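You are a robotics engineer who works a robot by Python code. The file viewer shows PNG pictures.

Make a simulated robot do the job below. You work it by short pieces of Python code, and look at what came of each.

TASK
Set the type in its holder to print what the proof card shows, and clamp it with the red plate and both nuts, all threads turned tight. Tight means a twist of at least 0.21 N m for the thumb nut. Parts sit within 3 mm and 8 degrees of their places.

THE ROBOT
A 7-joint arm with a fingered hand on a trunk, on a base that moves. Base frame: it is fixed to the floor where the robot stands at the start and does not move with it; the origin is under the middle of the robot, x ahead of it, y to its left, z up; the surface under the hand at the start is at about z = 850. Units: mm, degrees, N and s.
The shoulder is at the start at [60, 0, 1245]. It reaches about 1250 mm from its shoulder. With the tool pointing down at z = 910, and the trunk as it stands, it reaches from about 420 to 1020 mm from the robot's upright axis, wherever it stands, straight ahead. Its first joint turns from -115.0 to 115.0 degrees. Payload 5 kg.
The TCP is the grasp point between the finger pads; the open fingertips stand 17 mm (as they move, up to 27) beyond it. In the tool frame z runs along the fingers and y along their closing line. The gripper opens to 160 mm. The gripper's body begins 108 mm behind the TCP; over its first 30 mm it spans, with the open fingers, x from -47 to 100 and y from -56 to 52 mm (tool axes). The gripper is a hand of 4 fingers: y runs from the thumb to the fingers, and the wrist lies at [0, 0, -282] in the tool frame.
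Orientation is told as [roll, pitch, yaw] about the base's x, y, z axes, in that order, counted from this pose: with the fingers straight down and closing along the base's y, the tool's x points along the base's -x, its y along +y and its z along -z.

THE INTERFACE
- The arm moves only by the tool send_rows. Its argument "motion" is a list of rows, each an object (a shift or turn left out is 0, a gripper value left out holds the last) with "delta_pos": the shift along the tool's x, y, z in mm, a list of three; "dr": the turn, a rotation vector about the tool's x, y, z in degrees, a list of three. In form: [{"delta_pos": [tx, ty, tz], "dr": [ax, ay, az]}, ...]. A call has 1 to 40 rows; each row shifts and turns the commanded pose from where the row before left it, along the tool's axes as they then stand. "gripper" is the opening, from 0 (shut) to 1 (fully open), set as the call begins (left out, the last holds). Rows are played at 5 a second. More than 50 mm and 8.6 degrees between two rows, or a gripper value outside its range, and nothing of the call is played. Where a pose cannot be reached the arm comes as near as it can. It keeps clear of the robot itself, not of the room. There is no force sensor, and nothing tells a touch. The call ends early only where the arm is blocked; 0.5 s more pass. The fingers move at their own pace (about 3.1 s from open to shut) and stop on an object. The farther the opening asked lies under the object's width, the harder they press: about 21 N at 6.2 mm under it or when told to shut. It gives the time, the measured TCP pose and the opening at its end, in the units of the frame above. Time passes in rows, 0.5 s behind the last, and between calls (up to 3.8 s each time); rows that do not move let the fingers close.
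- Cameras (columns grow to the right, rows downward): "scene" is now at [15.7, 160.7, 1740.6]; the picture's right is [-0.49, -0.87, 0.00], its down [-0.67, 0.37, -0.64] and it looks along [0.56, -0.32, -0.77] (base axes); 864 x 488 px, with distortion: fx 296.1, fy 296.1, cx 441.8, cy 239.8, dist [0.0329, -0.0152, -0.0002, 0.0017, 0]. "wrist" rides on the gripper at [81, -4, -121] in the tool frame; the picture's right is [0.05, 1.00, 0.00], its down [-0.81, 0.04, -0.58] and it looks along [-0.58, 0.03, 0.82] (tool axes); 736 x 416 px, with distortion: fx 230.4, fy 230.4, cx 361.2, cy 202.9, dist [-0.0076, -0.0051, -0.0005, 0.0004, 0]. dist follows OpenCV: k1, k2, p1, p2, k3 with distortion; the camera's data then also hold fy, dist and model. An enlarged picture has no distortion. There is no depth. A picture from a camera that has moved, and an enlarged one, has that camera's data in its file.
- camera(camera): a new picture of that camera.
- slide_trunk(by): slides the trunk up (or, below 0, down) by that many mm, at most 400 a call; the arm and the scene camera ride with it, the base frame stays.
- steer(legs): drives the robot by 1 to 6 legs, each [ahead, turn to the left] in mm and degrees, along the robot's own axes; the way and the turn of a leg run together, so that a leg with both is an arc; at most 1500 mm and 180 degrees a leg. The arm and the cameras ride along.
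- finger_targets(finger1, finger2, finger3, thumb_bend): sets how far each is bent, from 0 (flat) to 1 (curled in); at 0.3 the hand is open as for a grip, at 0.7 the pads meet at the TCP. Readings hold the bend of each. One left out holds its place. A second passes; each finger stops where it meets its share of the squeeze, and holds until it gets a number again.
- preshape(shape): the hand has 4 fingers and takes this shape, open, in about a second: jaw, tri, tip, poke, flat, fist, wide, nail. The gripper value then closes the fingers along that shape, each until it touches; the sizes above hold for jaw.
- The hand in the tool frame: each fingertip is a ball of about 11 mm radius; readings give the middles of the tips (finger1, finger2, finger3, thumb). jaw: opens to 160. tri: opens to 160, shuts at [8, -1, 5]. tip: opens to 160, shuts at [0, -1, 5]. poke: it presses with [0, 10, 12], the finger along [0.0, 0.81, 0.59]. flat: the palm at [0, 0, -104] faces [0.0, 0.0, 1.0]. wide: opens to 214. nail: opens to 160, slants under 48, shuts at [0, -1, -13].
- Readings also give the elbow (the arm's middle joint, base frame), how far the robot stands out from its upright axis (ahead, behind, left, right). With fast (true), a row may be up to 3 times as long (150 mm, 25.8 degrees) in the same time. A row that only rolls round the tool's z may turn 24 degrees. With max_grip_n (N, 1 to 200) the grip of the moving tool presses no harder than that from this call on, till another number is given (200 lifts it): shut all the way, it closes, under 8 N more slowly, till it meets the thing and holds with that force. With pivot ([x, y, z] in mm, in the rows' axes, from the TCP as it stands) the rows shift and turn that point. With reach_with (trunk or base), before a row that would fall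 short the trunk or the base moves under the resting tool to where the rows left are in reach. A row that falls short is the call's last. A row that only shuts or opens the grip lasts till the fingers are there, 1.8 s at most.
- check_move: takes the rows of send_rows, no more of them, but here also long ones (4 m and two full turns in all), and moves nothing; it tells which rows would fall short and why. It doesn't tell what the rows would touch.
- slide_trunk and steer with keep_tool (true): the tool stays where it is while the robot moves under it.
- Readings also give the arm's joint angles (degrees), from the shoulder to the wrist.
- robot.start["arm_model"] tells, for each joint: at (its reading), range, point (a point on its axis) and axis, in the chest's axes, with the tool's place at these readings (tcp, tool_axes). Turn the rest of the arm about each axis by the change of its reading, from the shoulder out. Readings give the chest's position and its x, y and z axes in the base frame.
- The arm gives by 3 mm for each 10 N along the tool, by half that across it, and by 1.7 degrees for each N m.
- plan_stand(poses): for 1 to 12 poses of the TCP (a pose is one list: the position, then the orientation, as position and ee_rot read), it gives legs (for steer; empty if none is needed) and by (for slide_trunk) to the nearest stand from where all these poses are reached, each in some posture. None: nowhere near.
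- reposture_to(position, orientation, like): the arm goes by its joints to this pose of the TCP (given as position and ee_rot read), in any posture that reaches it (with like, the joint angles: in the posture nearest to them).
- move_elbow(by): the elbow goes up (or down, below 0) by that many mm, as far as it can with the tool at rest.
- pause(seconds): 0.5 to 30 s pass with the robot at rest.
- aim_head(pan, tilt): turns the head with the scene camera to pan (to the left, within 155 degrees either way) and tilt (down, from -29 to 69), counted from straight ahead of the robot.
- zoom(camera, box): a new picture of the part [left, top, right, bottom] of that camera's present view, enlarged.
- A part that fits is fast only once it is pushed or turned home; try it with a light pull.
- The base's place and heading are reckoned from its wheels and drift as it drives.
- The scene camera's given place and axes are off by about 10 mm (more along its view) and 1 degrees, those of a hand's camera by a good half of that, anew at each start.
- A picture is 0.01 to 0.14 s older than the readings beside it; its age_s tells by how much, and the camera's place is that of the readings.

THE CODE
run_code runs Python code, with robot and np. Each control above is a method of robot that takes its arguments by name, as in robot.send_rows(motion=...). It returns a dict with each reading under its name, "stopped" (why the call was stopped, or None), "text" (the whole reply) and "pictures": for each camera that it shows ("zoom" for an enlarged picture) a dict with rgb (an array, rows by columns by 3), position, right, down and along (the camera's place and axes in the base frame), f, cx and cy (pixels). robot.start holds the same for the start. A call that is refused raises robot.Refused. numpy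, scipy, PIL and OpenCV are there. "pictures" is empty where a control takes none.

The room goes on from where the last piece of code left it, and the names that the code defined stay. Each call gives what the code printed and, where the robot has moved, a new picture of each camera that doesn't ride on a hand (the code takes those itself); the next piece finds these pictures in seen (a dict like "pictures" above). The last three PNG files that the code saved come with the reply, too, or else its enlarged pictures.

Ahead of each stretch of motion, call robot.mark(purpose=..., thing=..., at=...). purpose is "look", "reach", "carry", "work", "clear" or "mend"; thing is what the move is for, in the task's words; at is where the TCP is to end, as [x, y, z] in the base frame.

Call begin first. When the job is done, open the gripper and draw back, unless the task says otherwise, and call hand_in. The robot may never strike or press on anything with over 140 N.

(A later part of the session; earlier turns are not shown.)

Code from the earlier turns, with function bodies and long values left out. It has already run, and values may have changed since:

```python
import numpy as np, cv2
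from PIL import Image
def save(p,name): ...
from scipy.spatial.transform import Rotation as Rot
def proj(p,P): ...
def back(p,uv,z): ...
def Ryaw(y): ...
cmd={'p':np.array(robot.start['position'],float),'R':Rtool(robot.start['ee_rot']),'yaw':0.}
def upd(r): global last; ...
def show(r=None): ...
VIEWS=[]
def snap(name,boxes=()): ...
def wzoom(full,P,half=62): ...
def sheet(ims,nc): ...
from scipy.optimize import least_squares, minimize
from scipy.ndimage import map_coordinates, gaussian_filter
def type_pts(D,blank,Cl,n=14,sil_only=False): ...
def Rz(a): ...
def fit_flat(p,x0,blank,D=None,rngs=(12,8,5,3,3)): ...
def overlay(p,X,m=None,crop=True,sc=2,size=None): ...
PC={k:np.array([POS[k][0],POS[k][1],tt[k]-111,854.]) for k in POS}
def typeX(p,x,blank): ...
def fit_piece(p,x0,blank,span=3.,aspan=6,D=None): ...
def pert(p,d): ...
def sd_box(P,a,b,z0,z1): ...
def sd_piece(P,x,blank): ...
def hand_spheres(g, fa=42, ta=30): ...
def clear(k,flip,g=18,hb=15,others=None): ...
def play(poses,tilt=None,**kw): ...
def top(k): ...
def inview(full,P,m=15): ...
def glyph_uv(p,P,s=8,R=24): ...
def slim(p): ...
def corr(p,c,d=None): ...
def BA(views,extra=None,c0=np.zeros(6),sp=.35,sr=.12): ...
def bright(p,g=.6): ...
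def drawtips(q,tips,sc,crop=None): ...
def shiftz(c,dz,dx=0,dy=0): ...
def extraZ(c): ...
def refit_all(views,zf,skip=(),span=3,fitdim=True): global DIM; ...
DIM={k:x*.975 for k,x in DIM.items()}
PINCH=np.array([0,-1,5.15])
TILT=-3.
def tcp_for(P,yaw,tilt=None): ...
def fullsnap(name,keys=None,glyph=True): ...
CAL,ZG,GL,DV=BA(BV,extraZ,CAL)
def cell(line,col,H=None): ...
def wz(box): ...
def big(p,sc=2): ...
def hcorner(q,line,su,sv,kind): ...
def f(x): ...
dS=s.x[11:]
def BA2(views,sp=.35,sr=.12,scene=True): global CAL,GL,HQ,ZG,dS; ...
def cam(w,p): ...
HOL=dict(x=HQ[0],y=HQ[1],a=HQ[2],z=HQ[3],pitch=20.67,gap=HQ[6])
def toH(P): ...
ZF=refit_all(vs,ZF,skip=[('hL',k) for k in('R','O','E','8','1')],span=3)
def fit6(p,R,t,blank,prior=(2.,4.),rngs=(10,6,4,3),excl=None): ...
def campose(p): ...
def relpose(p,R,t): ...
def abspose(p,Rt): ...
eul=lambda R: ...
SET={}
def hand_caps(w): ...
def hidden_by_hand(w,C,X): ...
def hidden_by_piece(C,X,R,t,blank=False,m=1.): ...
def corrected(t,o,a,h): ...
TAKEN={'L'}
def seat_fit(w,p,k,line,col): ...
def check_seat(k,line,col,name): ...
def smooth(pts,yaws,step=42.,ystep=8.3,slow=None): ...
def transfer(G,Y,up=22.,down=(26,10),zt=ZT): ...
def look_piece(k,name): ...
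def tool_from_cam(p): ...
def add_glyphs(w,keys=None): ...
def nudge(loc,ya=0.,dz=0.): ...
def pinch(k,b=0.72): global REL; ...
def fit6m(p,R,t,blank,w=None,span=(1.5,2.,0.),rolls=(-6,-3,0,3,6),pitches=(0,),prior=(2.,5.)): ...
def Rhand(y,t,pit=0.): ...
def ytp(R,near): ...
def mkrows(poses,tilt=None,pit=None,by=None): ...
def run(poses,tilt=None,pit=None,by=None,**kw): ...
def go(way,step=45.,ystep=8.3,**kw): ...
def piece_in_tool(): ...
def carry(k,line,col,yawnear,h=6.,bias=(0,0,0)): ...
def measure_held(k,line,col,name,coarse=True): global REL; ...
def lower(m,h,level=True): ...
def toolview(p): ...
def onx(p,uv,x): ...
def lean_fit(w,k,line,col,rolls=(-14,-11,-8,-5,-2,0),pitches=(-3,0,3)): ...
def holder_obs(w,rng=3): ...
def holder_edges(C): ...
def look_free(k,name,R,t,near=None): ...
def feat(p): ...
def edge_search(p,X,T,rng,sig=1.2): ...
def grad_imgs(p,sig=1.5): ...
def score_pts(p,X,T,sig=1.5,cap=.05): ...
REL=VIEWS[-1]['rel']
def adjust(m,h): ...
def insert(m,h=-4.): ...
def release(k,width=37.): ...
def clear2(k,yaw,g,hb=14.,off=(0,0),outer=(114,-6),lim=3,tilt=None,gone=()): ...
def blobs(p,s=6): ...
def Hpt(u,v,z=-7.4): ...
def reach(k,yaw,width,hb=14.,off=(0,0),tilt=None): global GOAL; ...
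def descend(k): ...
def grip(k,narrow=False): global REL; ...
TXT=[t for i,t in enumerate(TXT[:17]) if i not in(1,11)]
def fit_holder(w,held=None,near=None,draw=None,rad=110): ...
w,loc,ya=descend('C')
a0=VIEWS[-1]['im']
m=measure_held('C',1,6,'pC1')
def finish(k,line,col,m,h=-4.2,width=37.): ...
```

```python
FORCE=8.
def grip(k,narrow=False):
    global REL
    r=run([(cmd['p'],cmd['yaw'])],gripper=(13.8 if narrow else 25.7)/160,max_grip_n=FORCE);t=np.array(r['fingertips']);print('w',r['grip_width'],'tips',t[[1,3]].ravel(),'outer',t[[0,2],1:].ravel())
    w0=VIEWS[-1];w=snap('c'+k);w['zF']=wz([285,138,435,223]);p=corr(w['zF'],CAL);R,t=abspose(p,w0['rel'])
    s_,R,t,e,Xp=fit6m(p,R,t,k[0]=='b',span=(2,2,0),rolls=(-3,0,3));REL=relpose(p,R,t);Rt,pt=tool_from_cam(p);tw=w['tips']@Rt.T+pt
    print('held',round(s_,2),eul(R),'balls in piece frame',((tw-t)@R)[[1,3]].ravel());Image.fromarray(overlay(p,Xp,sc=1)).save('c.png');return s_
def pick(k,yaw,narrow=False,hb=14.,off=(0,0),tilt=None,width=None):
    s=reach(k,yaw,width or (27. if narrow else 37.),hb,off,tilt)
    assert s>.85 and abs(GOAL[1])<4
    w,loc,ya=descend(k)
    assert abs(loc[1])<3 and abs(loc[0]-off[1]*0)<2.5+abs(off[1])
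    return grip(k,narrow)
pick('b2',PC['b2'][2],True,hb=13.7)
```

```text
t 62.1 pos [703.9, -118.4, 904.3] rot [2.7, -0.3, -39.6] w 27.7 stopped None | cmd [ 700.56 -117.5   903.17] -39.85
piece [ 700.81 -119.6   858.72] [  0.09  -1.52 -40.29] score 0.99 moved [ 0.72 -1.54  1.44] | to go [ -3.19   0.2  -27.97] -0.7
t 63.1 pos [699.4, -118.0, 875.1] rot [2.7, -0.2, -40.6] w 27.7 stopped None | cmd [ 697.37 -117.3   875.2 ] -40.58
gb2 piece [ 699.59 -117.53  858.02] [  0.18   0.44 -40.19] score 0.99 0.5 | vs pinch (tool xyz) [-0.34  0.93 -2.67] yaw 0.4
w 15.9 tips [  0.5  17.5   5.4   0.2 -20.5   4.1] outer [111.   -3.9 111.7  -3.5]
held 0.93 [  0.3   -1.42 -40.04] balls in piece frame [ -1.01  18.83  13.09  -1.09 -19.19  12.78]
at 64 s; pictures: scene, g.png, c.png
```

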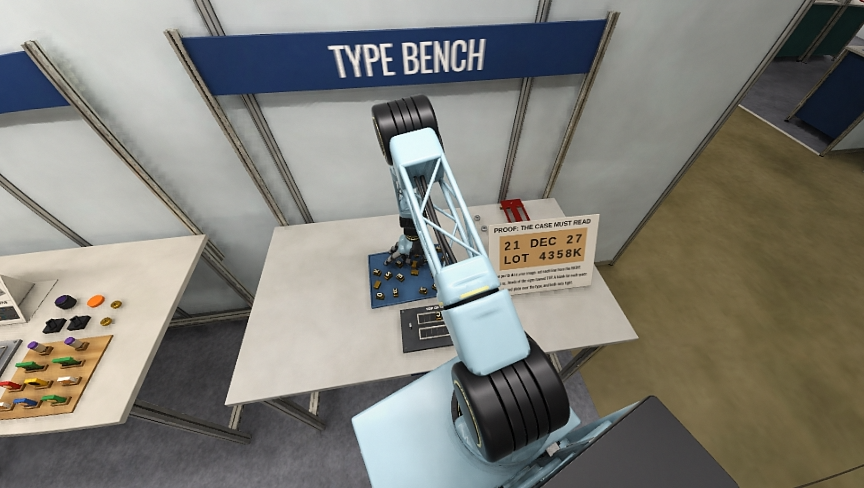

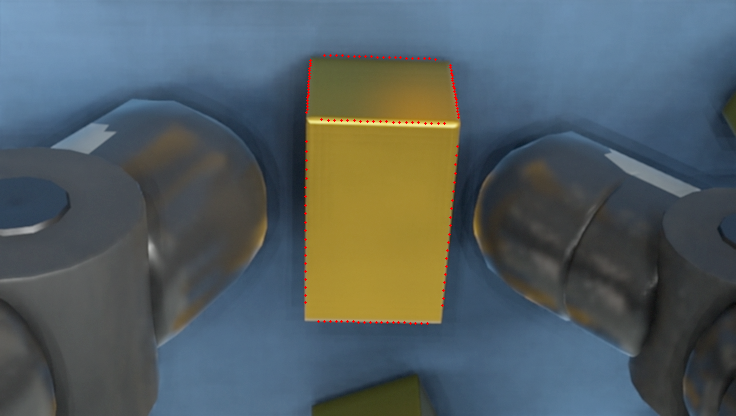

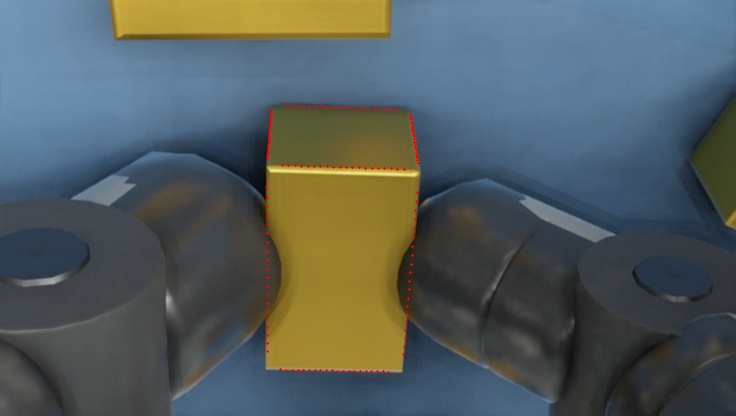

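```python
obs=[]
for w in [w for w in VIEWS if w['name'] in('v1b','hL')]:
    for k in('b1','b2','b3'):
        p=cam(w,w['zz'][k]);x,s,e=fit_piece(p,PC[k],True,span=3);x,e,o=fit_flat(p,x,True,rngs=(3,));obs.append((slim(p),o,x));print(w['name'],k,x,round(s,2))
def f(q):
    D=dict(DIM,L=q[0],W=q[1],H=q[2]);P=type_pts(D,True,None)[0];out=[]
    for i,(p,(vis,m,nn,ok),_) in enumerate(obs):
        x=q[3+3*i:6+3*i];out.append(((proj(p,P[vis]@Rz(x[2]).T+[x[0],x[1],ZF])-m)*nn).sum(1)[ok])
    return np.concatenate(out)
s=least_squares(f,np.r_[29.7,17.8,17.15,np.concatenate([o[2][:3] for o in obs])],loss='cauchy');print(s.x[:3],DIM)
DIMB=dict(DIM,L=s.x[0],W=s.x[1],H=s.x[2])
_tp=type_pts
def type_pts(D,blank,Cl,n=14,sil_only=False): return _tp(DIMB if blank and D is DIM else D,blank,Cl,n,sil_only)
for nm in('hb2','gb2','cb2'):
    w=[w for w in VIEWS if w['name']==nm][0];p=corr(w['zF'],CAL);x,s_,e=fit_piece(p,PC['b2'],True,span=3.5);R,t,e,Xp=fit6(p,Rz(x[2]),x[[0,1,3]],True,prior=(1.,1.),rngs=(4,3));print(nm,t,eul(R))
```

```text
v1b b1 [ 662.35 -102.48   53.04  857.28] 0.91
v1b b2 [ 699.91 -118.9   -39.5   857.28] 0.95
v1b b3 [682.26  54.15 -45.17 857.28] 0.99
hL b1 [ 662.41 -102.53   53.14  857.28] 0.9
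hL b2 [ 699.93 -118.85  -39.61  857.28] 0.95
hL b3 [682.08  53.78 -45.2  857.28] 1.0
[29.83 17.9  16.55] {'L': np.float64(29.718994132330078), 'W': np.float64(17.786042943771808), 'H': np.float64(17.152074782191416), 'l': np.float64(22.841470840566668), 'w': np.float64(16.824271287997316), 'H2': np.float64(23.075316201836994)}
hb2 [ 700.79 -119.57  859.  ] [  0.12  -0.99 -40.32]
gb2 [ 699.83 -117.72  858.11] [  0.11   0.49 -40.22]
cb2 [ 699.3  -118.56  858.02] [  0.12  -0.81 -40.16]
at 64 s; pictures: none, as the robot has not moved
```

```python
DIMB['H']=16.9
BIAS=Rz(HOL['a'])@[-2.,0,0]
m=carry('b2',1,3,-20.5,h=9,bias=BIAS)
a0=VIEWS[-1]['im']
adjust(m,2.);m=measure_held('b2',1,3,'pb21');Image.fromarray(np.hstack([a0,VIEWS[-1]['im']])).save('a.png')
```

```text
goal [ 418.35 -148.18  900.28] -21.2 -2.4 1.2
t 67.8 pos [417.5, -150.5, 901.1] rot [2.3, 1.3, -21.1] w 16.1 stopped None | cmd [ 418.35 -148.18  900.28] -21.16
pb2 off [-2.35 -2.02 10.29] ang [-0.44  4.12 -0.29] score 0.92 e 0.43 slip 0.92 | d [ 0.42 -0.3   0.38 -0.13 -0.09 -0.12] n195 v59 txt3(0.2px) 0.23
t 68.9 pos [422.8, -148.9, 892.4] rot [2.2, -2.9, -20.8] w 16.1 stopped None | cmd [ 420.14 -146.69  891.93] -20.7
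pb21 off [1.29 0.73 2.13] ang [-0.73 -2.88  0.2 ] score 0.92 e 0.55 slip 0.32 | d [ 0.77 -0.31 -0.3  -0.15 -0.12  0.  ] n209 v75 txt3(0.4px) 0.21
at 69 s; pictures: scene, a.png
```

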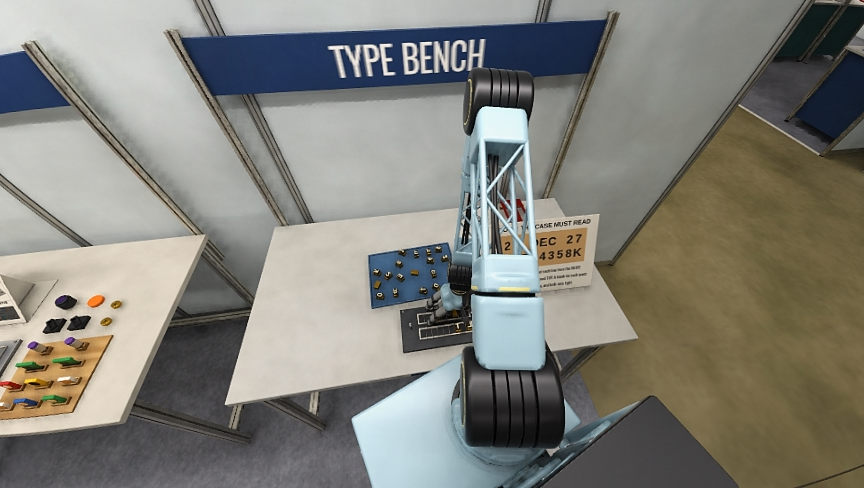

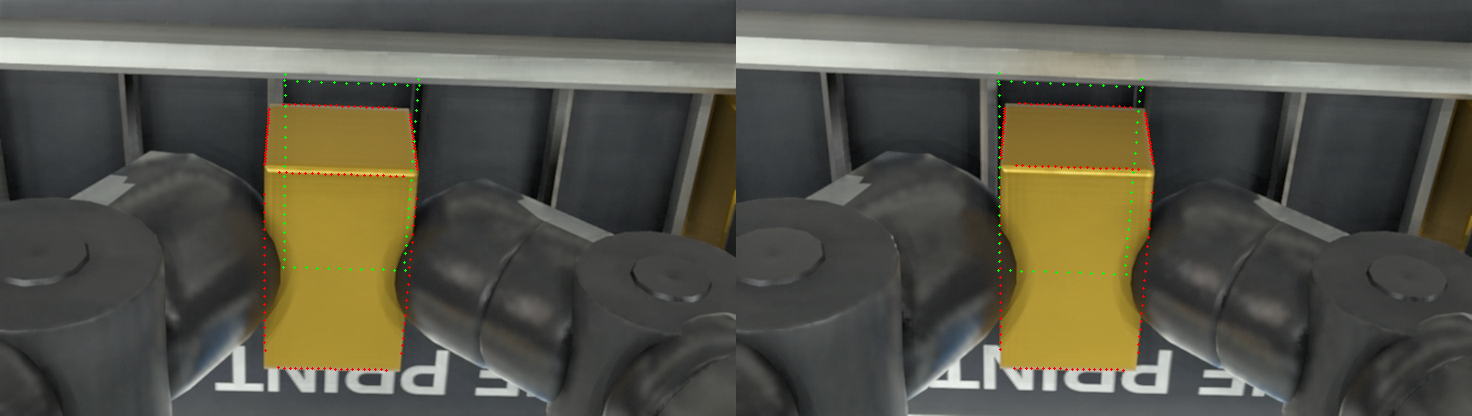

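```python
_f6m=fit6m
def pose_score(p,R,t,blank):
    P,T,vis=type_pts(DIM,blank,R.T@(p['position']-t),n=20);return score_pts(p,P[vis]@R.T+t,T[vis]@R.T,1.).mean()
def fit6m(p,R,t,blank,**kw):
    best=_f6m(p,R,t,blank,**kw)
    # same search without any change of tilt
    G=np.array([[a,b,0] for a in np.arange(-2,2.01,.25) for b in np.arange(-2,2.01,.25)])@R.T
    P,T,vis=type_pts(DIM,blank,R.T@(p['position']-t),n=8);P=P[vis]@R.T+t;T=T[vis]@R.T
    s=score_pts(p,(P[None]+G[:,None]).reshape(-1,3),np.tile(T,(len(G),1)),1.5).reshape(len(G),-1).mean(1)-.004*np.linalg.norm(G,axis=1)
    Rf,tf,e,Xp=fit6(p,R,t+G[s.argmax()],blank,prior=(1.,.6),rngs=(3,2.5));s0=pose_score(p,Rf,tf,blank)
    return (s0,Rf,tf,e,Xp) if s0>best[0]-.03 else best
def finish(k,line,col,m,h=-4.2,width=37.,level=False):
    if level: lower(m,h);print(last['fingertips'][1],last['fingertips'][3])
    else: insert(m,h)
    m2=measure_held(k,line,col,'i'+k,coarse=False);a=VIEWS[-1]['im']
    o,an=m2[1],m2[2]
    if o[2]>h+1.6 or abs(o[0])>1.2 or abs(o[1])>1.5 or abs(an[:2]).max()>3.5: print('NOT RELEASED');return None
    release(k,width);SET[(line,col)]=k;TAKEN.add(k);x=check_seat(k,line,col,'s'+k);Image.fromarray(np.hstack([a,VIEWS[-1]['im']])).save('s.png');return x
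finish('b2',1,3,m,h=-4.2,width=26,level=True)
```

```text
t 69.8 pos [419.8, -148.4, 885.5] rot [2.1, 0.0, -21.2] w 16.1 stopped None | cmd [ 419.45 -147.21  885.72] -21.03
[-0.5, 16.5, 6.2] [0.2, -20.5, 4.1]
ib2 off [-0.85 -0.27 -4.55] ang [-0.75 -0.09 -0.44] score 0 e 0.26 slip 0.66 | d [-1.28  0.96  0.61 -0.08 -0.01 -0.14] n186 v64 txt5(0.5px) 0.22
t 71.4 pos [421.3, -148.2, 886.3] rot [2.1, 0.0, -21.2] w 25.9 stopped None | cmd [ 419.45 -147.21  885.72] -21.03
[0.2, 23.0, 6.6] [0.2, -25.1, 4.5]
sb2 seat du dv dz yaw [-0.82  0.02  1.48  0.05] score 0.99 e 0.35 | d [ 0.01  0.21  0.15 -0.05 -0.07 -0.13] n198 v57 txt5(0.4px)
at 71 s; pictures: scene, a.png, s.png
```

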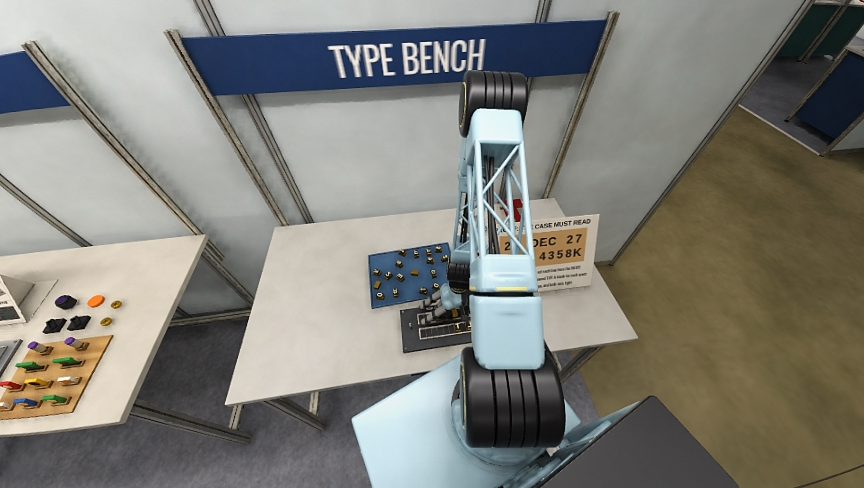

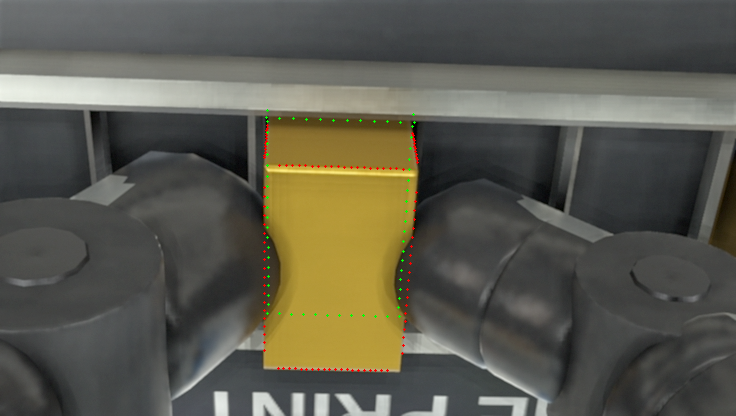

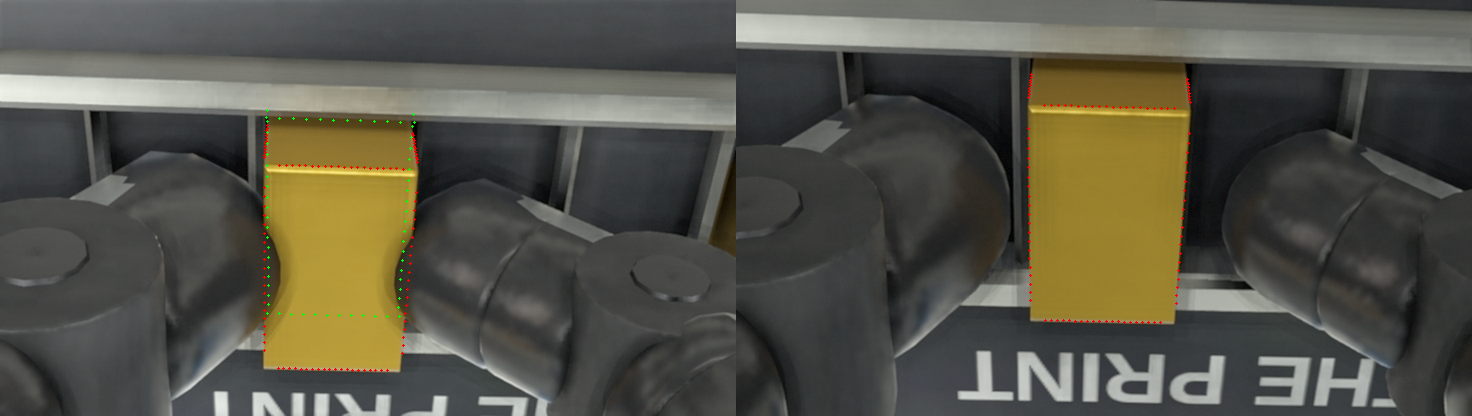

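```python
DIMB.update(L=30.05,W=18.06,H=17.1)
s=pick('7',PC['7'][2],True,hb=14.3,width=26.)
assert s>.8
m=carry('7',1,9,-20.5,h=9,bias=BIAS*.3)
a0=VIEWS[-1]['im']
adjust(m,2.);m=measure_held('7',1,9,'p71');Image.fromarray(np.hstack([a0,VIEWS[-1]['im']])).save('a.png')
```

```text
t 74.5 pos [569.8, -94.1, 903.5] rot [2.9, 0.1, 44.8] w 25.9 stopped None | cmd [567.41 -92.88 903.77] 45.13
piece [566.43 -94.32 857.17] [-0.08 -1.01 44.91] score 0.89 moved [-1.49 -0.92 -0.1 ] | to go [ -0.57   1.94 -27.69] 0.0
t 75.8 pos [568.2, -91.5, 877.4] rot [2.9, 0.1, 44.8] w 26.2 stopped None | cmd [566.84 -90.95 876.08] 45.14
g7 piece [567.03 -93.76 857.35] [ 0.72 -1.26 45.18] score 0.88 0.54 | vs pinch (tool xyz) [ 0.92  0.24 -0.28] yaw 0.3
w 15.9 tips [ -0.1  17.1   6.6   0.1 -20.    3.5] outer [108.1  -1.8 107.9  -1.8]
held 0.89 [ 0.24 -1.19 44.87] balls in piece frame [  0.52  18.19  13.76   0.35 -19.01  15.08]
goal [464.01 -33.62 902.07] -20.6 -2.8 1.3
t 80.5 pos [464.5, -34.0, 901.5] rot [2.6, 1.4, -20.3] w 15.7 stopped None | cmd [464.01 -33.62 902.07] -20.62
p7 off [0.37 0.19 9.13] ang [-0.6  -0.26  0.2 ] score 0.89 e 0.45 slip 0.4 | d [ 0.21 -0.29  0.84 -0.06 -0.03 -0.1 ] n218 v101 txt2(0.3px) 0.19
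t 81.3 pos [465.7, -34.8, 894.2] rot [2.7, 1.3, -20.8] w 15.7 stopped None | cmd [463.6  -33.66 894.94] -20.82
p71 off [ 1.02 -0.56  2.01] ang [-0.35 -0.27 -0.33] score 0.86 e 0.52 slip 0.19 | d [ 0.21 -0.19  0.52  0.06  0.08  0.08] n213 v96 txt0(0.0px) 0.24
at 81 s; pictures: scene, g.png, c.png, a.png
```

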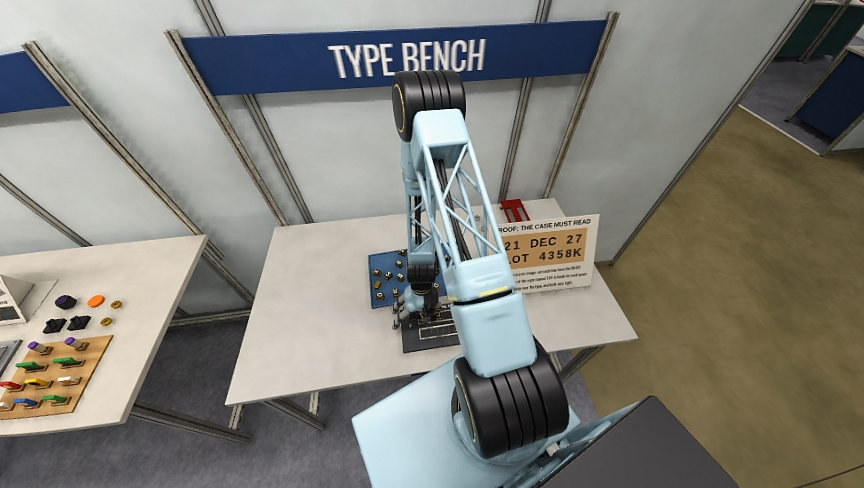

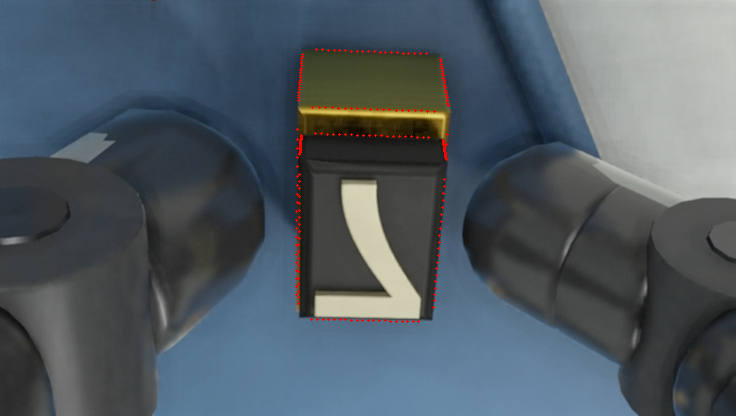

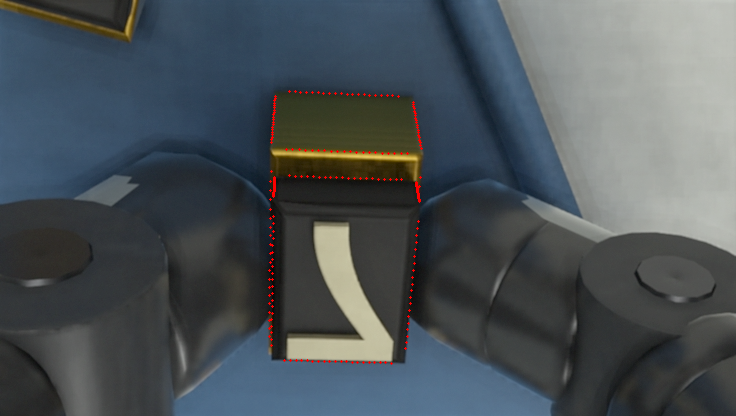

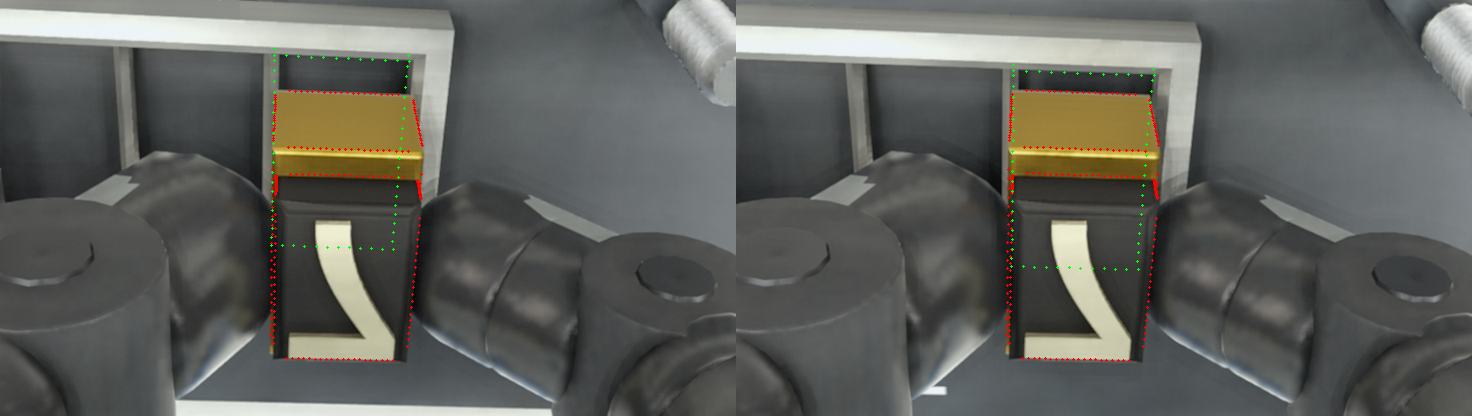

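```python
finish('7',1,9,m,h=-4.2,width=25)
for k,fl in(('1',0),('O',0),('b3',0),('D',0)):
    print(k,[clear2(k,PC[k][2]-90,18.5,outer=o,tilt=ti) for o in((114,-6),(106,1)) for ti in(-3,-5.5)])
```

```text
t 82.1 pos [465.8, -33.5, 888.4] rot [2.7, 1.2, -20.7] w 15.6 stopped None | cmd [462.84 -32.78 888.73] -20.82
[-0.1, 17.1, 6.6] [0.1, -19.6, 4.4]
i7 off [-0.21 -0.16 -3.66] ang [-0.75 -0.34 -0.16] score 0 e 0.59 slip 0.22 | d [ 0.55 -0.13  0.64 -0.07 -0.   -0.02] n198 v82 txt1(0.5px) 0.16
t 83.7 pos [465.8, -33.4, 888.2] rot [2.7, 1.3, -20.8] w 24.3 stopped None | cmd [462.84 -32.78 888.73] -20.82
[0.2, 23.2, 6.8] [0.0, -25.4, 4.2]
s7 seat du dv dz yaw [-0.42  0.19  0.73  0.01] score 0.86 e 0.59 | d [ 0.53 -0.42  0.63  0.03  0.03  0.01] n208 v94 txt0(0.0px)
1 [[('outer', 'P', 2.4)], [], [('outer', 'P', -4.9)], [('outer', 'P', -3.2)]]
O [[], [('thumb', 'R', 2.3)], [], [('thumb', 'R', 2.3)]]
b3 [[('finger', '2a', 3.0), ('finger', 'K', 2.6), ('thumb', 'O', 2.2), ('outer', '8', -3.2)], [('thumb', 'O', 2.0), ('outer', '8', 1.5)], [('finger', '2a', 3.0), ('finger', 'K', 2.6), ('thumb', 'O', 2.2), ('outer', '8', -2.9)], [('thumb', 'O', 2.0), ('outer', '8', -1.3)]]
D [[], [], [('outer', 'b1', -4.8)], [('outer', 'b1', -0.4)]]
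at 84 s; pictures: scene, a.png, s.png
```

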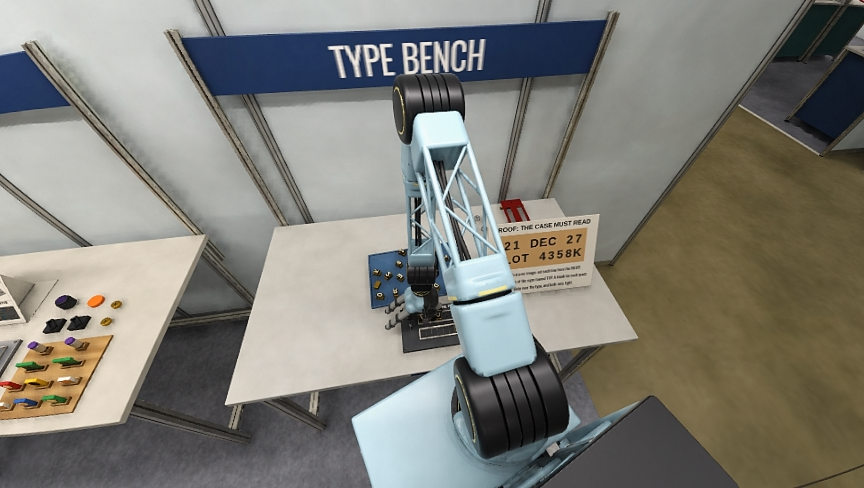

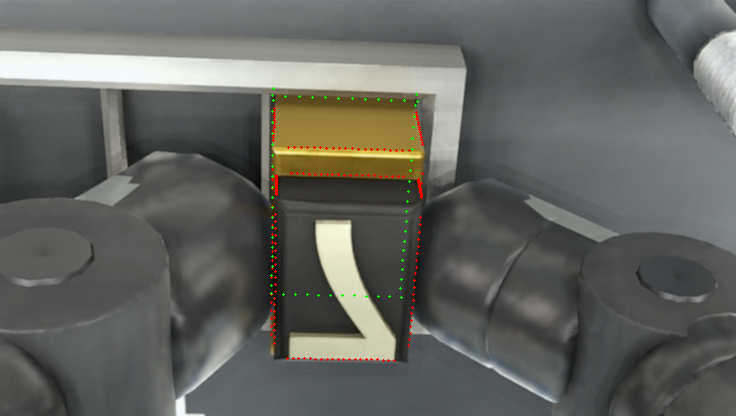

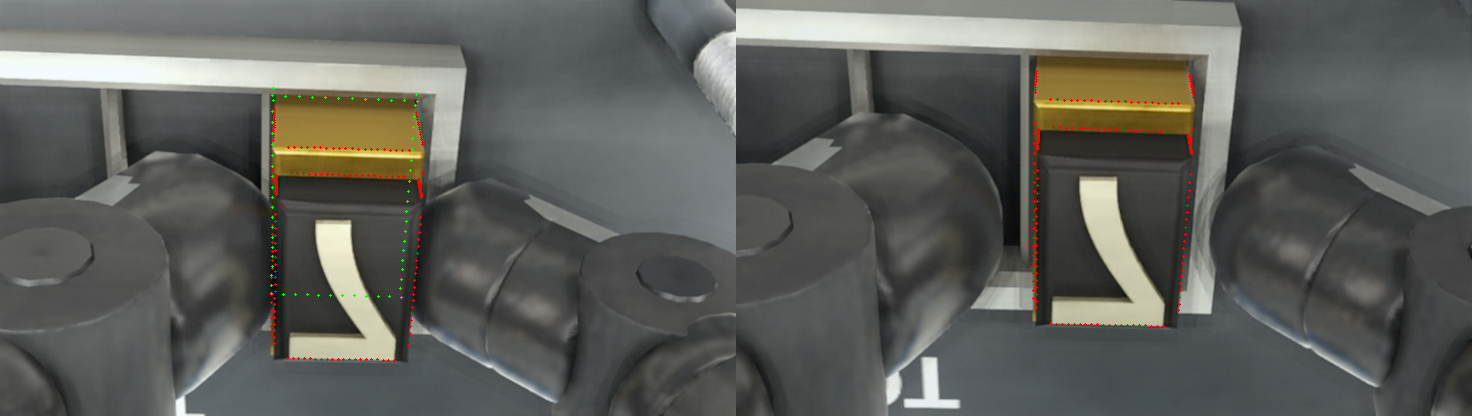

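```python
def hand_clear(Gp,yaw,g,tilt,pit,others,sag=(107,0)):
    R=Rhand(yaw,tilt,pit);G=Gp-R@PINCH;t=np.linspace(0,30,11)[:,None];out={}
    fa=np.radians(45-(g-7)*.42);ta=np.radians(25-(g-7)*.4)
    S={'finger':(np.array([0,g+10.5,6.3])+t*[0,np.sin(fa),-np.cos(fa)],11),'thumb':(np.array([0,-g-15.5,3.])+t*[0,-np.sin(ta),-np.cos(ta)],13.5),
       'outer':(np.concatenate([np.array([s*30,sag[0],sag[1]])+t*[0,-.5,-.86] for s in(-1,1)]+[np.array([[s*30,124,-14],[s*30,116,-6]]) for s in(-1,1)]),11)}
    for n,(P,r_) in S.items():
        Pw=P@R.T+G
        for o in others:
            d=sd_piece(Pw,PC[o],o[0]=='b').min()-r_+(1 if n=='outer' else 0)
            if d<1.5: out[(n,o)]=round(float(d),1)
    return out
REM=[k for k in PC if k not in TAKEN]
for k in REM:
    if k in'RGPF': continue
    oth=[o for o in REM if o!=k];Gp=np.r_[PC[k][:2],ZF+14.2]
    for nm,dy,g in ((('narrow',0,13),('nflip',180,13)) if k=='5' else (('long',-90,18.3),('flip',90,18.3))):
        print(k,nm,round((PC[k][2]+dy+291)%360-291),hand_clear(Gp,PC[k][2]+dy,g,-3,0,oth),'| tilt5',hand_clear(Gp,PC[k][2]+dy,g,-5,0,oth))
for c in(1,2,4,5,7,8): print('place line1 col',c,hand_clear(cell(1,c)+[0,0,9.5],HOL['a']-90,18,-3,0,REM))
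```

```text
3 long -284 {} | tilt5 {}
3 flip -104 {} | tilt5 {}
D long -59 {('outer', 'b1'): -2.5} | tilt5 {('outer', 'b1'): 1.0}
D flip -239 {} | tilt5 {}
O long -38 {} | tilt5 {}
O flip -218 {} | tilt5 {}
E long -67 {('finger', '2a'): -2.2, ('outer', 'K'): -3.3} | tilt5 {('finger', '2a'): -2.0, ('outer', 'K'): -2.0}
E flip -247 {('thumb', '2a'): -4.9} | tilt5 {('thumb', '2a'): -4.9}
2a long 19 {('finger', 'b3'): -4.4} | tilt5 {('finger', 'b3'): -3.4}
2a flip -161 {('thumb', 'b3'): -7.7, ('outer', '1'): -2.2} | tilt5 {('thumb', 'b3'): -8.2, ('outer', '1'): 0.6}
K long -49 {('thumb', '2a'): -9.8} | tilt5 {('thumb', '2a'): -10.5}
K flip -229 {('finger', '2a'): -7.6} | tilt5 {('finger', '2a'): -6.5}
2b long -11 {('finger', '4'): 1.5} | tilt5 {}
2b flip -191 {('thumb', '4'): -0.3} | tilt5 {('thumb', '4'): -0.9}
4 long -218 {} | tilt5 {}
4 flip -38 {('outer', '8'): -2.7, ('outer', '1'): -3.2} | tilt5 {('outer', '8'): -1.1, ('outer', '1'): -1.4}
8 long -64 {} | tilt5 {}
8 flip -244 {} | tilt5 {}
b1 long -37 {('outer', '2a'): -9.0} | tilt5 {('outer', '2a'): -5.3}
b1 flip -217 {} | tilt5 {}
b3 long -135 {('outer', '8'): -2.7} | tilt5 {('outer', '8'): -1.0}
b3 flip 45 {('thumb', '2a'): 0.3, ('thumb', 'K'): 0.0} | tilt5 {('thumb', '2a'): -0.1, ('thumb', 'K'): -0.5}
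1 long -233 {('outer', 'P'): -2.8} | tilt5 {('outer', 'P'): -1.5}
1 flip -53 {} | tilt5 {}
5 narrow 63 {('outer', 'G'): -3.4} | tilt5 {('outer', 'G'): -1.6}
5 nflip -117 {} | tilt5 {}
place line1 col 1 {}
place line1 col 2 {}
place line1 col 4 {}
place line1 col 5 {}
place line1 col 7 {}
place line1 col 8 {}
at 84 s; pictures: none, as the robot has not moved
```

```python
FORCE=5.
s=pick('1',PC['1'][2]+90,False,hb=14.3)
```

```text
t 87.7 pos [784.4, -103.0, 904.4] rot [3.0, -0.1, -53.5] w 36.9 stopped None | cmd [783.26 -99.95 903.77] -53.47
piece [ 782.7  -101.82  858.68] [   0.31   -0.13 -143.92] score 0.96 moved [ 0.03 -1.44  1.4 ] | to go [ -1.38   1.33 -27.13] -0.5
t 88.9 pos [784.7, -98.8, 878.7] rot [3.2, -0.3, -53.9] w 37.2 stopped None | cmd [781.88 -98.62 876.64] -53.95
g1 piece [ 783.21 -101.    857.89] [   0.26   -0.07 -144.05] score 0.95 0.38 | vs pinch (tool xyz) [ 0.06 -1.29  1.04] yaw -0.1
w 28.6 tips [ -0.7  24.9   5.4   0.  -24.7   3.4] outer [107.8  -0.9 109.3  -2.2]
held 0.94 [   0.44   -0.77 -143.61] balls in piece frame [-25.35   0.97  17.06  24.25  -0.05  15.58]
at 90 s; pictures: scene, g.png, c.png
```

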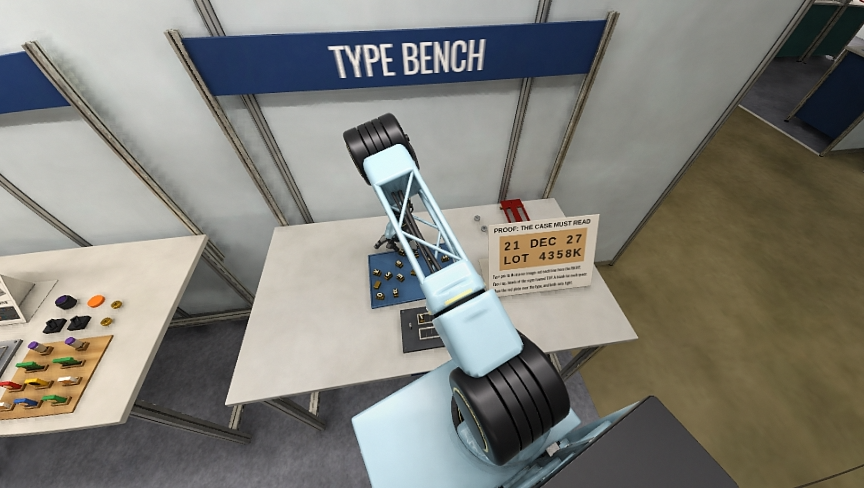

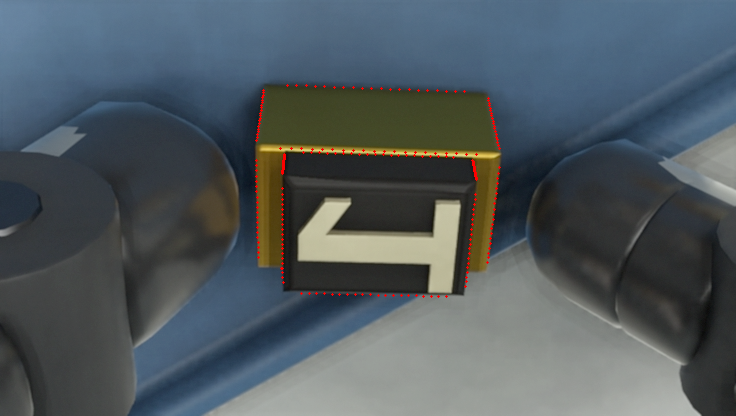

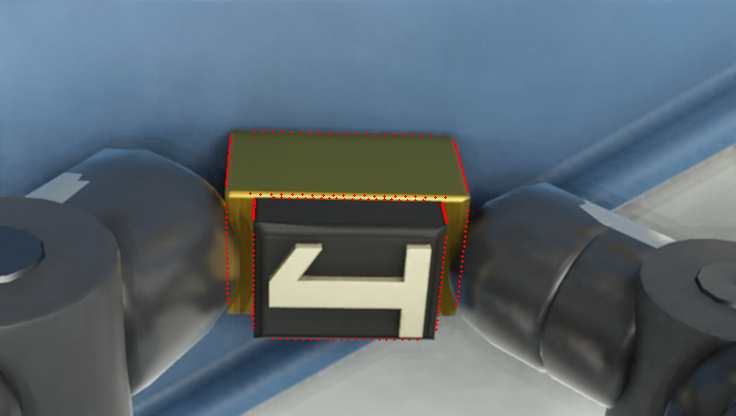

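```python
FORCE=8.
m=carry('1',1,2,69.5,h=14,bias=BIAS*.7)
a0=VIEWS[-1]['im'];print(last['joint angles'])
assert abs(m[2][:2]).max()<4
adjust(m,2.);m=measure_held('1',1,2,'p11');Image.fromarray(np.hstack([a0,VIEWS[-1]['im']])).save('a.png')
```

```text
goal [ 411.76 -168.77  908.25] 69.1 -4.0 0.3
t 95.0 pos [415.5, -170.6, 907.8] rot [4.0, 0.1, 69.2] w 25.9 stopped None | cmd [ 411.76 -168.77  908.25] 69.08
p1 off [ 2.6  -0.15 15.61] ang [ 2.37 -0.52 -0.16] score 0.66 e 0.53 slip 2.31 | d [-0.57  0.11  0.6   0.02  0.12 -0.15] n168 v61 txt7(0.4px) 0.23
[22.1, 54.3, -3.2, 133.2, -32.3, -4.2, -151.0]
t 95.9 pos [412.2, -167.5, 895.1] rot [4.0, 2.7, 69.0] w 25.9 stopped None | cmd [ 409.65 -166.99  894.61] 69.08
p11 off [0.09 3.82 1.3 ] ang [ 5.56 -3.99  0.17] score 0.47 e 0.92 slip 3.58 | d [-0.01 -0.17  0.01  0.09 -0.   -0.1 ] n168 v58 txt8(0.5px) 0.22
at 96 s; pictures: scene, a.png
```

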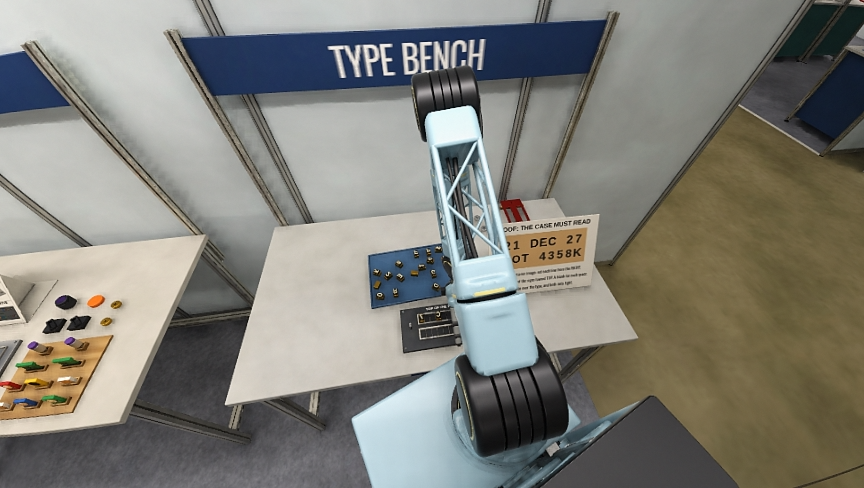

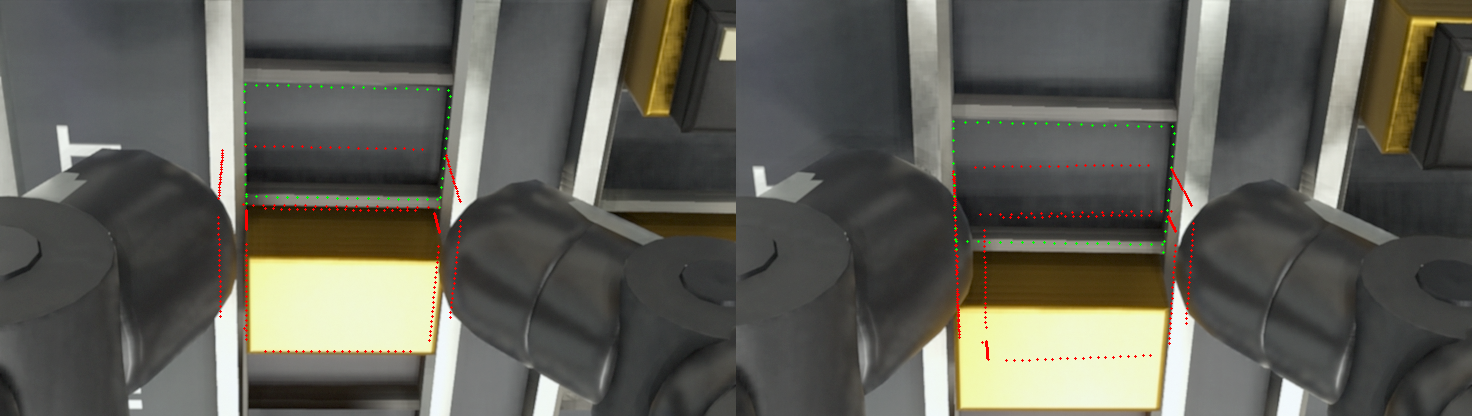

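```python
z=robot.zoom(camera="scene",box=[362,235,452,315])['pictures']['zoom'];save(z,'b.png')
save(VIEWS[-1]['full'],'a.png')
print(last['fingertips'])
```

```text
[[30.3, 125.3, -15.7], [0.0, 23.2, 5.1], [-29.3, 124.0, -13.8], [0.0, -26.3, 4.5]]
at 96 s; pictures: b.png, a.png
```

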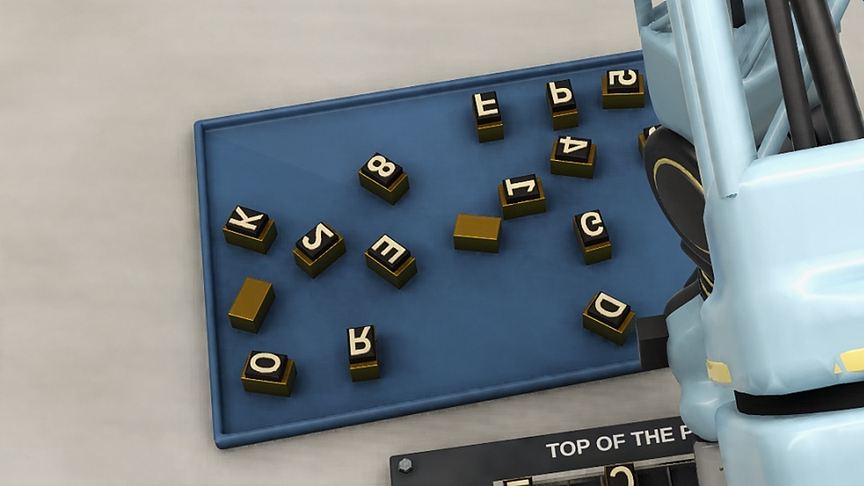

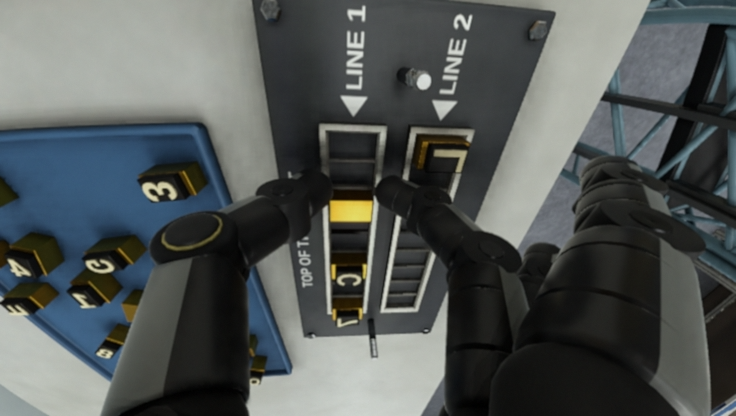

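```python
def scene_tray(z,ref=('R','O','K','E','8','F','P','G','D','2a','4','5')):
    zc=pert(z,dS);ob=[]
    for k in ref:
        if k in TAKEN: continue
        g=glyph_uv(zc,top(k))
        if g: ob.append((k,np.r_[GL[k],ZG],g[0]))
    s=least_squares(lambda d:np.r_[np.concatenate([proj(pert(slim(z),d),P)[0]-u for k,P,u in ob])/.5,(d-dS)[:3]/3,(d-dS)[3:]/.2],dS,loss='soft_l1')
    zc=pert(z,s.x);print({k:round(float(np.linalg.norm((back(zc,u,ZG)[0]-P)[:2])),1) for k,P,u in ob});return zc
zc=scene_tray(z)
P=back(zc,[520,185],ZG)[0];best=max([fit_piece(zc,[P[0],P[1],a,ZF],False,span=3,aspan=6) for a in(-115,-105,-95)],key=lambda b:b[1]);print(best);PC['1']=best[0]
x,s_,e=fit_piece(zc,PC['b1'],True,span=3);print('b1',x-PC['b1'],s_)
Image.fromarray(overlay(zc,typeX(zc,PC['1'],False),size=400,sc=4)).save('a.png')
REM=[k for k in PC if k not in TAKEN]
def options(k,gone=(),pits=(0,),hb=13.7):
    oth=[o for o in PC if o!=k and o not in TAKEN and o not in gone];Gp=np.r_[PC[k][:2],ZF+hb]
    for nm,dy,g in ((('narrow',0,13),('nflip',180,13)) if k=='5' else (('long',-90,18.3),('flip',90,18.3))):
        print(k,nm,round((PC[k][2]+dy+291)%360-291),[(pi,hand_clear(Gp,PC[k][2]+dy,g,-3,pi,oth)) for pi in pits])
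options('1',pits=(0,-12,12))
```

```text
{'R': 0.2, 'O': 0.1, 'K': 0.1, 'E': 0.1, '8': 0.2, 'F': 0.2, 'P': 0.0, 'G': 0.2, 'D': 0.2, '2a': 0.2, '4': 0.3, '5': 0.1}
(array([ 671.99, -140.09, -106.87,  857.28]), np.float64(0.998922706965937), np.float64(0.24484389519294994))
b1 [-2.06  1.22  3.55  0.  ] 1.0
1 long -197 [(0, {('thumb', 'b1'): -4.0, ('outer', '2b'): -9.5}), (-12, {('thumb', 'b1'): -2.9, ('outer', '2b'): -10.9}), (12, {('thumb', 'b1'): -5.5, ('outer', '2b'): -3.4})]
1 flip -17 [(0, {('finger', 'b1'): -1.1, ('outer', 'E'): -9.5, ('outer', '8'): -3.8}), (-12, {('finger', 'b1'): -2.2, ('outer', 'E'): -11.8, ('outer', '8'): 0.0}), (12, {('finger', 'b1'): -0.3, ('thumb', '4'): -0.8, ('outer', 'E'): -3.4, ('outer', '8'): -7.6})]
at 96 s; pictures: a.png
```

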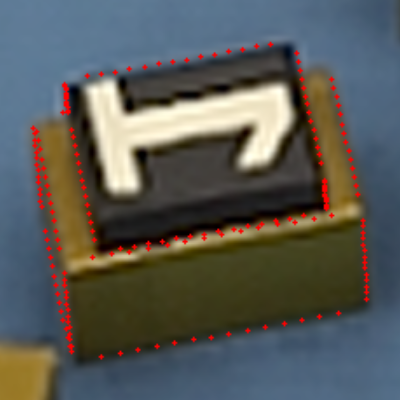

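```python
PC['b1']=x
order=['O','b3','2a','5','K','E','8','b1','1','4','2b','D','3']
for i,k in enumerate(order): options(k,order[:i],pits=(0,-12,12) if k in('b3',) else (0,))
FORCE=11.
def grip(k,narrow=False,fix=None):
    global REL
    poses=[(cmd['p'],cmd['yaw'])] if fix is None else [(cmd['p']+fix,cmd['yaw'])]*5
    r=run(poses,gripper=(12.3 if narrow else 24.2)/160,max_grip_n=FORCE);t=np.array(r['fingertips']);print('w',r['grip_width'],'tips',t[[1,3]].ravel(),'outer',t[[0,2],1:].ravel())
    w0=VIEWS[-1];w=snap('c'+k);w['zF']=wz([285,138,435,223]);p=corr(w['zF'],CAL);R,t=abspose(p,w0['rel']);t=t-(0 if fix is None else fix)
    s_,R,t,e,Xp=fit6m(p,R,t,k[0]=='b',span=(2,2,0),rolls=(-3,0,3));REL=relpose(p,R,t);Rt,pt=tool_from_cam(p);tw=w['tips']@Rt.T+pt;B=((tw-t)@R)[[1,3]]
    print('held',round(s_,2),eul(R),'balls in piece frame',B.ravel());Image.fromarray(overlay(p,Xp,sc=1)).save('c.png')
    assert s_>.8 and B[:,2].mean()<15.3,'grip doubtful'
def reach(k,yaw,width,hb=14.,off=(0,0),tilt=None,pit=0.):
    global GOAL
    tilt=TILT if tilt is None else tilt;x=PC[k];o_=Rz(x[2])@[off[0],off[1],0]
    Rg=Ryaw(yaw)@Rot.from_euler('YX',[pit,tilt],degrees=True).as_matrix();yaw,tilt,pit=ytp(Rg,yaw);G=np.array([x[0]+o_[0],x[1]+o_[1],ZF+hb])-Rg@PINCH
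    robot.mark(purpose="reach",thing="blank" if k[0]=='b' else "type "+k[0],at=G.tolist())
    poses=transfer(G+[0,0,27]+BIAS*.6,yaw,down=(7,2))
    if abs(width-last['grip_width'])>3 or last['shape']!='tip':
        run(poses[:3]);poses=poses[3:];run(poses,tilt,pit,by=(0,len(poses)-2),gripper=width/160)
    else: run(poses,tilt,pit,by=(3,len(poses)-2))
    show();w=snap('h'+k);w['zF']=wzoom(corr(w['full'],CAL),top(k)-[0,0,8],70);p=corr(w['zF'],CAL)
    x,s,e=fit_piece(p,PC[k],k[0]=='b',span=3.5,aspan=4);R,t,e,Xp=fit6(p,Rz(x[2]),x[[0,1,3]],k[0]=='b',prior=(1.,.3),rngs=(4,3))
    Image.fromarray(overlay(p,Xp,sc=1)).save('g.png');Rt,pt=tool_from_cam(p)
    dl=t+R@[off[0],off[1],hb]-(pt+Rt@PINCH);yv=Rt@[0,np.cos(np.radians(3)),np.sin(np.radians(3))];ya=(eul(R)[2]-np.degrees(np.arctan2(yv[1],yv[0]))+45)%90-45
    print('piece',t,eul(R),'score',round(s,2),'moved',t-PC[k][[0,1,3]],'| to go',dl,round(ya,1));GOAL=(dl,ya);PC[k]=np.r_[t[:2],eul(R)[2],ZF]
    return s
def pick(k,yaw,narrow=False,hb=13.7,off=(0,0),tilt=None,width=None,pit=0.):
    s=reach(k,yaw,width or (27. if narrow else 37.),hb,off,tilt,pit)
    assert s>.83 and abs(GOAL[1])<4
    w,loc,ya=descend(k);e=cmd['R']@loc+[0,0,hb-14.5];print('error',e)
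    assert np.linalg.norm(e[:2])<3.2+np.linalg.norm(off)
    grip(k,narrow,np.array([0,0,e[2]]) if e[2]<-1.1 else None)
def place(k,line,col,yaw,h=14,bias=None):
    m=carry(k,line,col,yaw,h=h,bias=BIAS*.8 if bias is None else bias);a0=VIEWS[-1]['im']
    assert last['fingertips'][0][1]<121 or last['fingertips'][2][1]<121,'not held?'
    assert abs(m[2][:2]).max()<5 and np.linalg.norm(m[1][:2])<6
    return m
pick('O',PC['O'][2]-90)
```

```text
O long -38 [(0, {})]
O flip -218 [(0, {})]
b3 long -135 [(0, {('outer', '8'): -2.7}), (-12, {('finger', 'K'): 1.2, ('outer', '8'): 0.7}), (12, {('finger', '2a'): 1.4, ('outer', '8'): -7.9})]
b3 flip 45 [(0, {('thumb', '2a'): 0.2, ('thumb', 'K'): -0.1}), (-12, {('thumb', '2a'): -1.6, ('thumb', 'K'): 1.2}), (12, {('thumb', 'K'): -1.8})]
2a long 19 [(0, {})]
2a flip -161 [(0, {})]
5 narrow 63 [(0, {('outer', 'G'): -3.5})]
5 nflip -117 [(0, {})]
K long -49 [(0, {})]
K flip -229 [(0, {})]
E long -67 [(0, {})]
E flip -247 [(0, {})]
8 long -64 [(0, {})]
8 flip -244 [(0, {})]
b1 long -34 [(0, {})]
b1 flip -214 [(0, {})]
1 long -197 [(0, {('outer', '2b'): -9.5})]
1 flip -17 [(0, {})]
4 long -218 [(0, {})]
4 flip -38 [(0, {})]
2b long -11 [(0, {})]
2b flip -191 [(0, {})]
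D long -59 [(0, {})]
D flip -239 [(0, {})]
3 long -284 [(0, {})]
3 flip -104 [(0, {})]
t 100.2 pos [628.8, 64.5, 902.7] rot [2.8, -0.2, -37.4] w 36.8 stopped None | cmd [627.19  65.46 903.17] -37.6
piece [627.31  64.67 858.9 ] [-0.45  0.03 52.36] score 0.97 moved [-0.56  0.2   1.62] | to go [ -1.12   0.08 -26.06] -0.1
t 101.4 pos [628.1, 66.0, 877.0] rot [3.0, -0.2, -37.9] w 36.9 stopped None | cmd [626.07  65.54 877.11] -37.75
gO piece [628.5   65.54 859.41] [-0.49 -0.03 52.23] score 0.97 0.46 | vs pinch (tool xyz) [-0.28  0.15 -1.08] yaw 0.2
error [ 0.28 -0.1   0.28]
w 27.7 tips [ -0.7  21.6   6.5  -0.1 -26.2   4.3] outer [109.6  -4.6 111.3  -2.8]
held 0.92 [-1.28 -0.31 52.16] balls in piece frame [ 23.06  -0.49  13.11 -24.78   0.19  13.19]
at 103 s; pictures: scene, g.png, c.png
```

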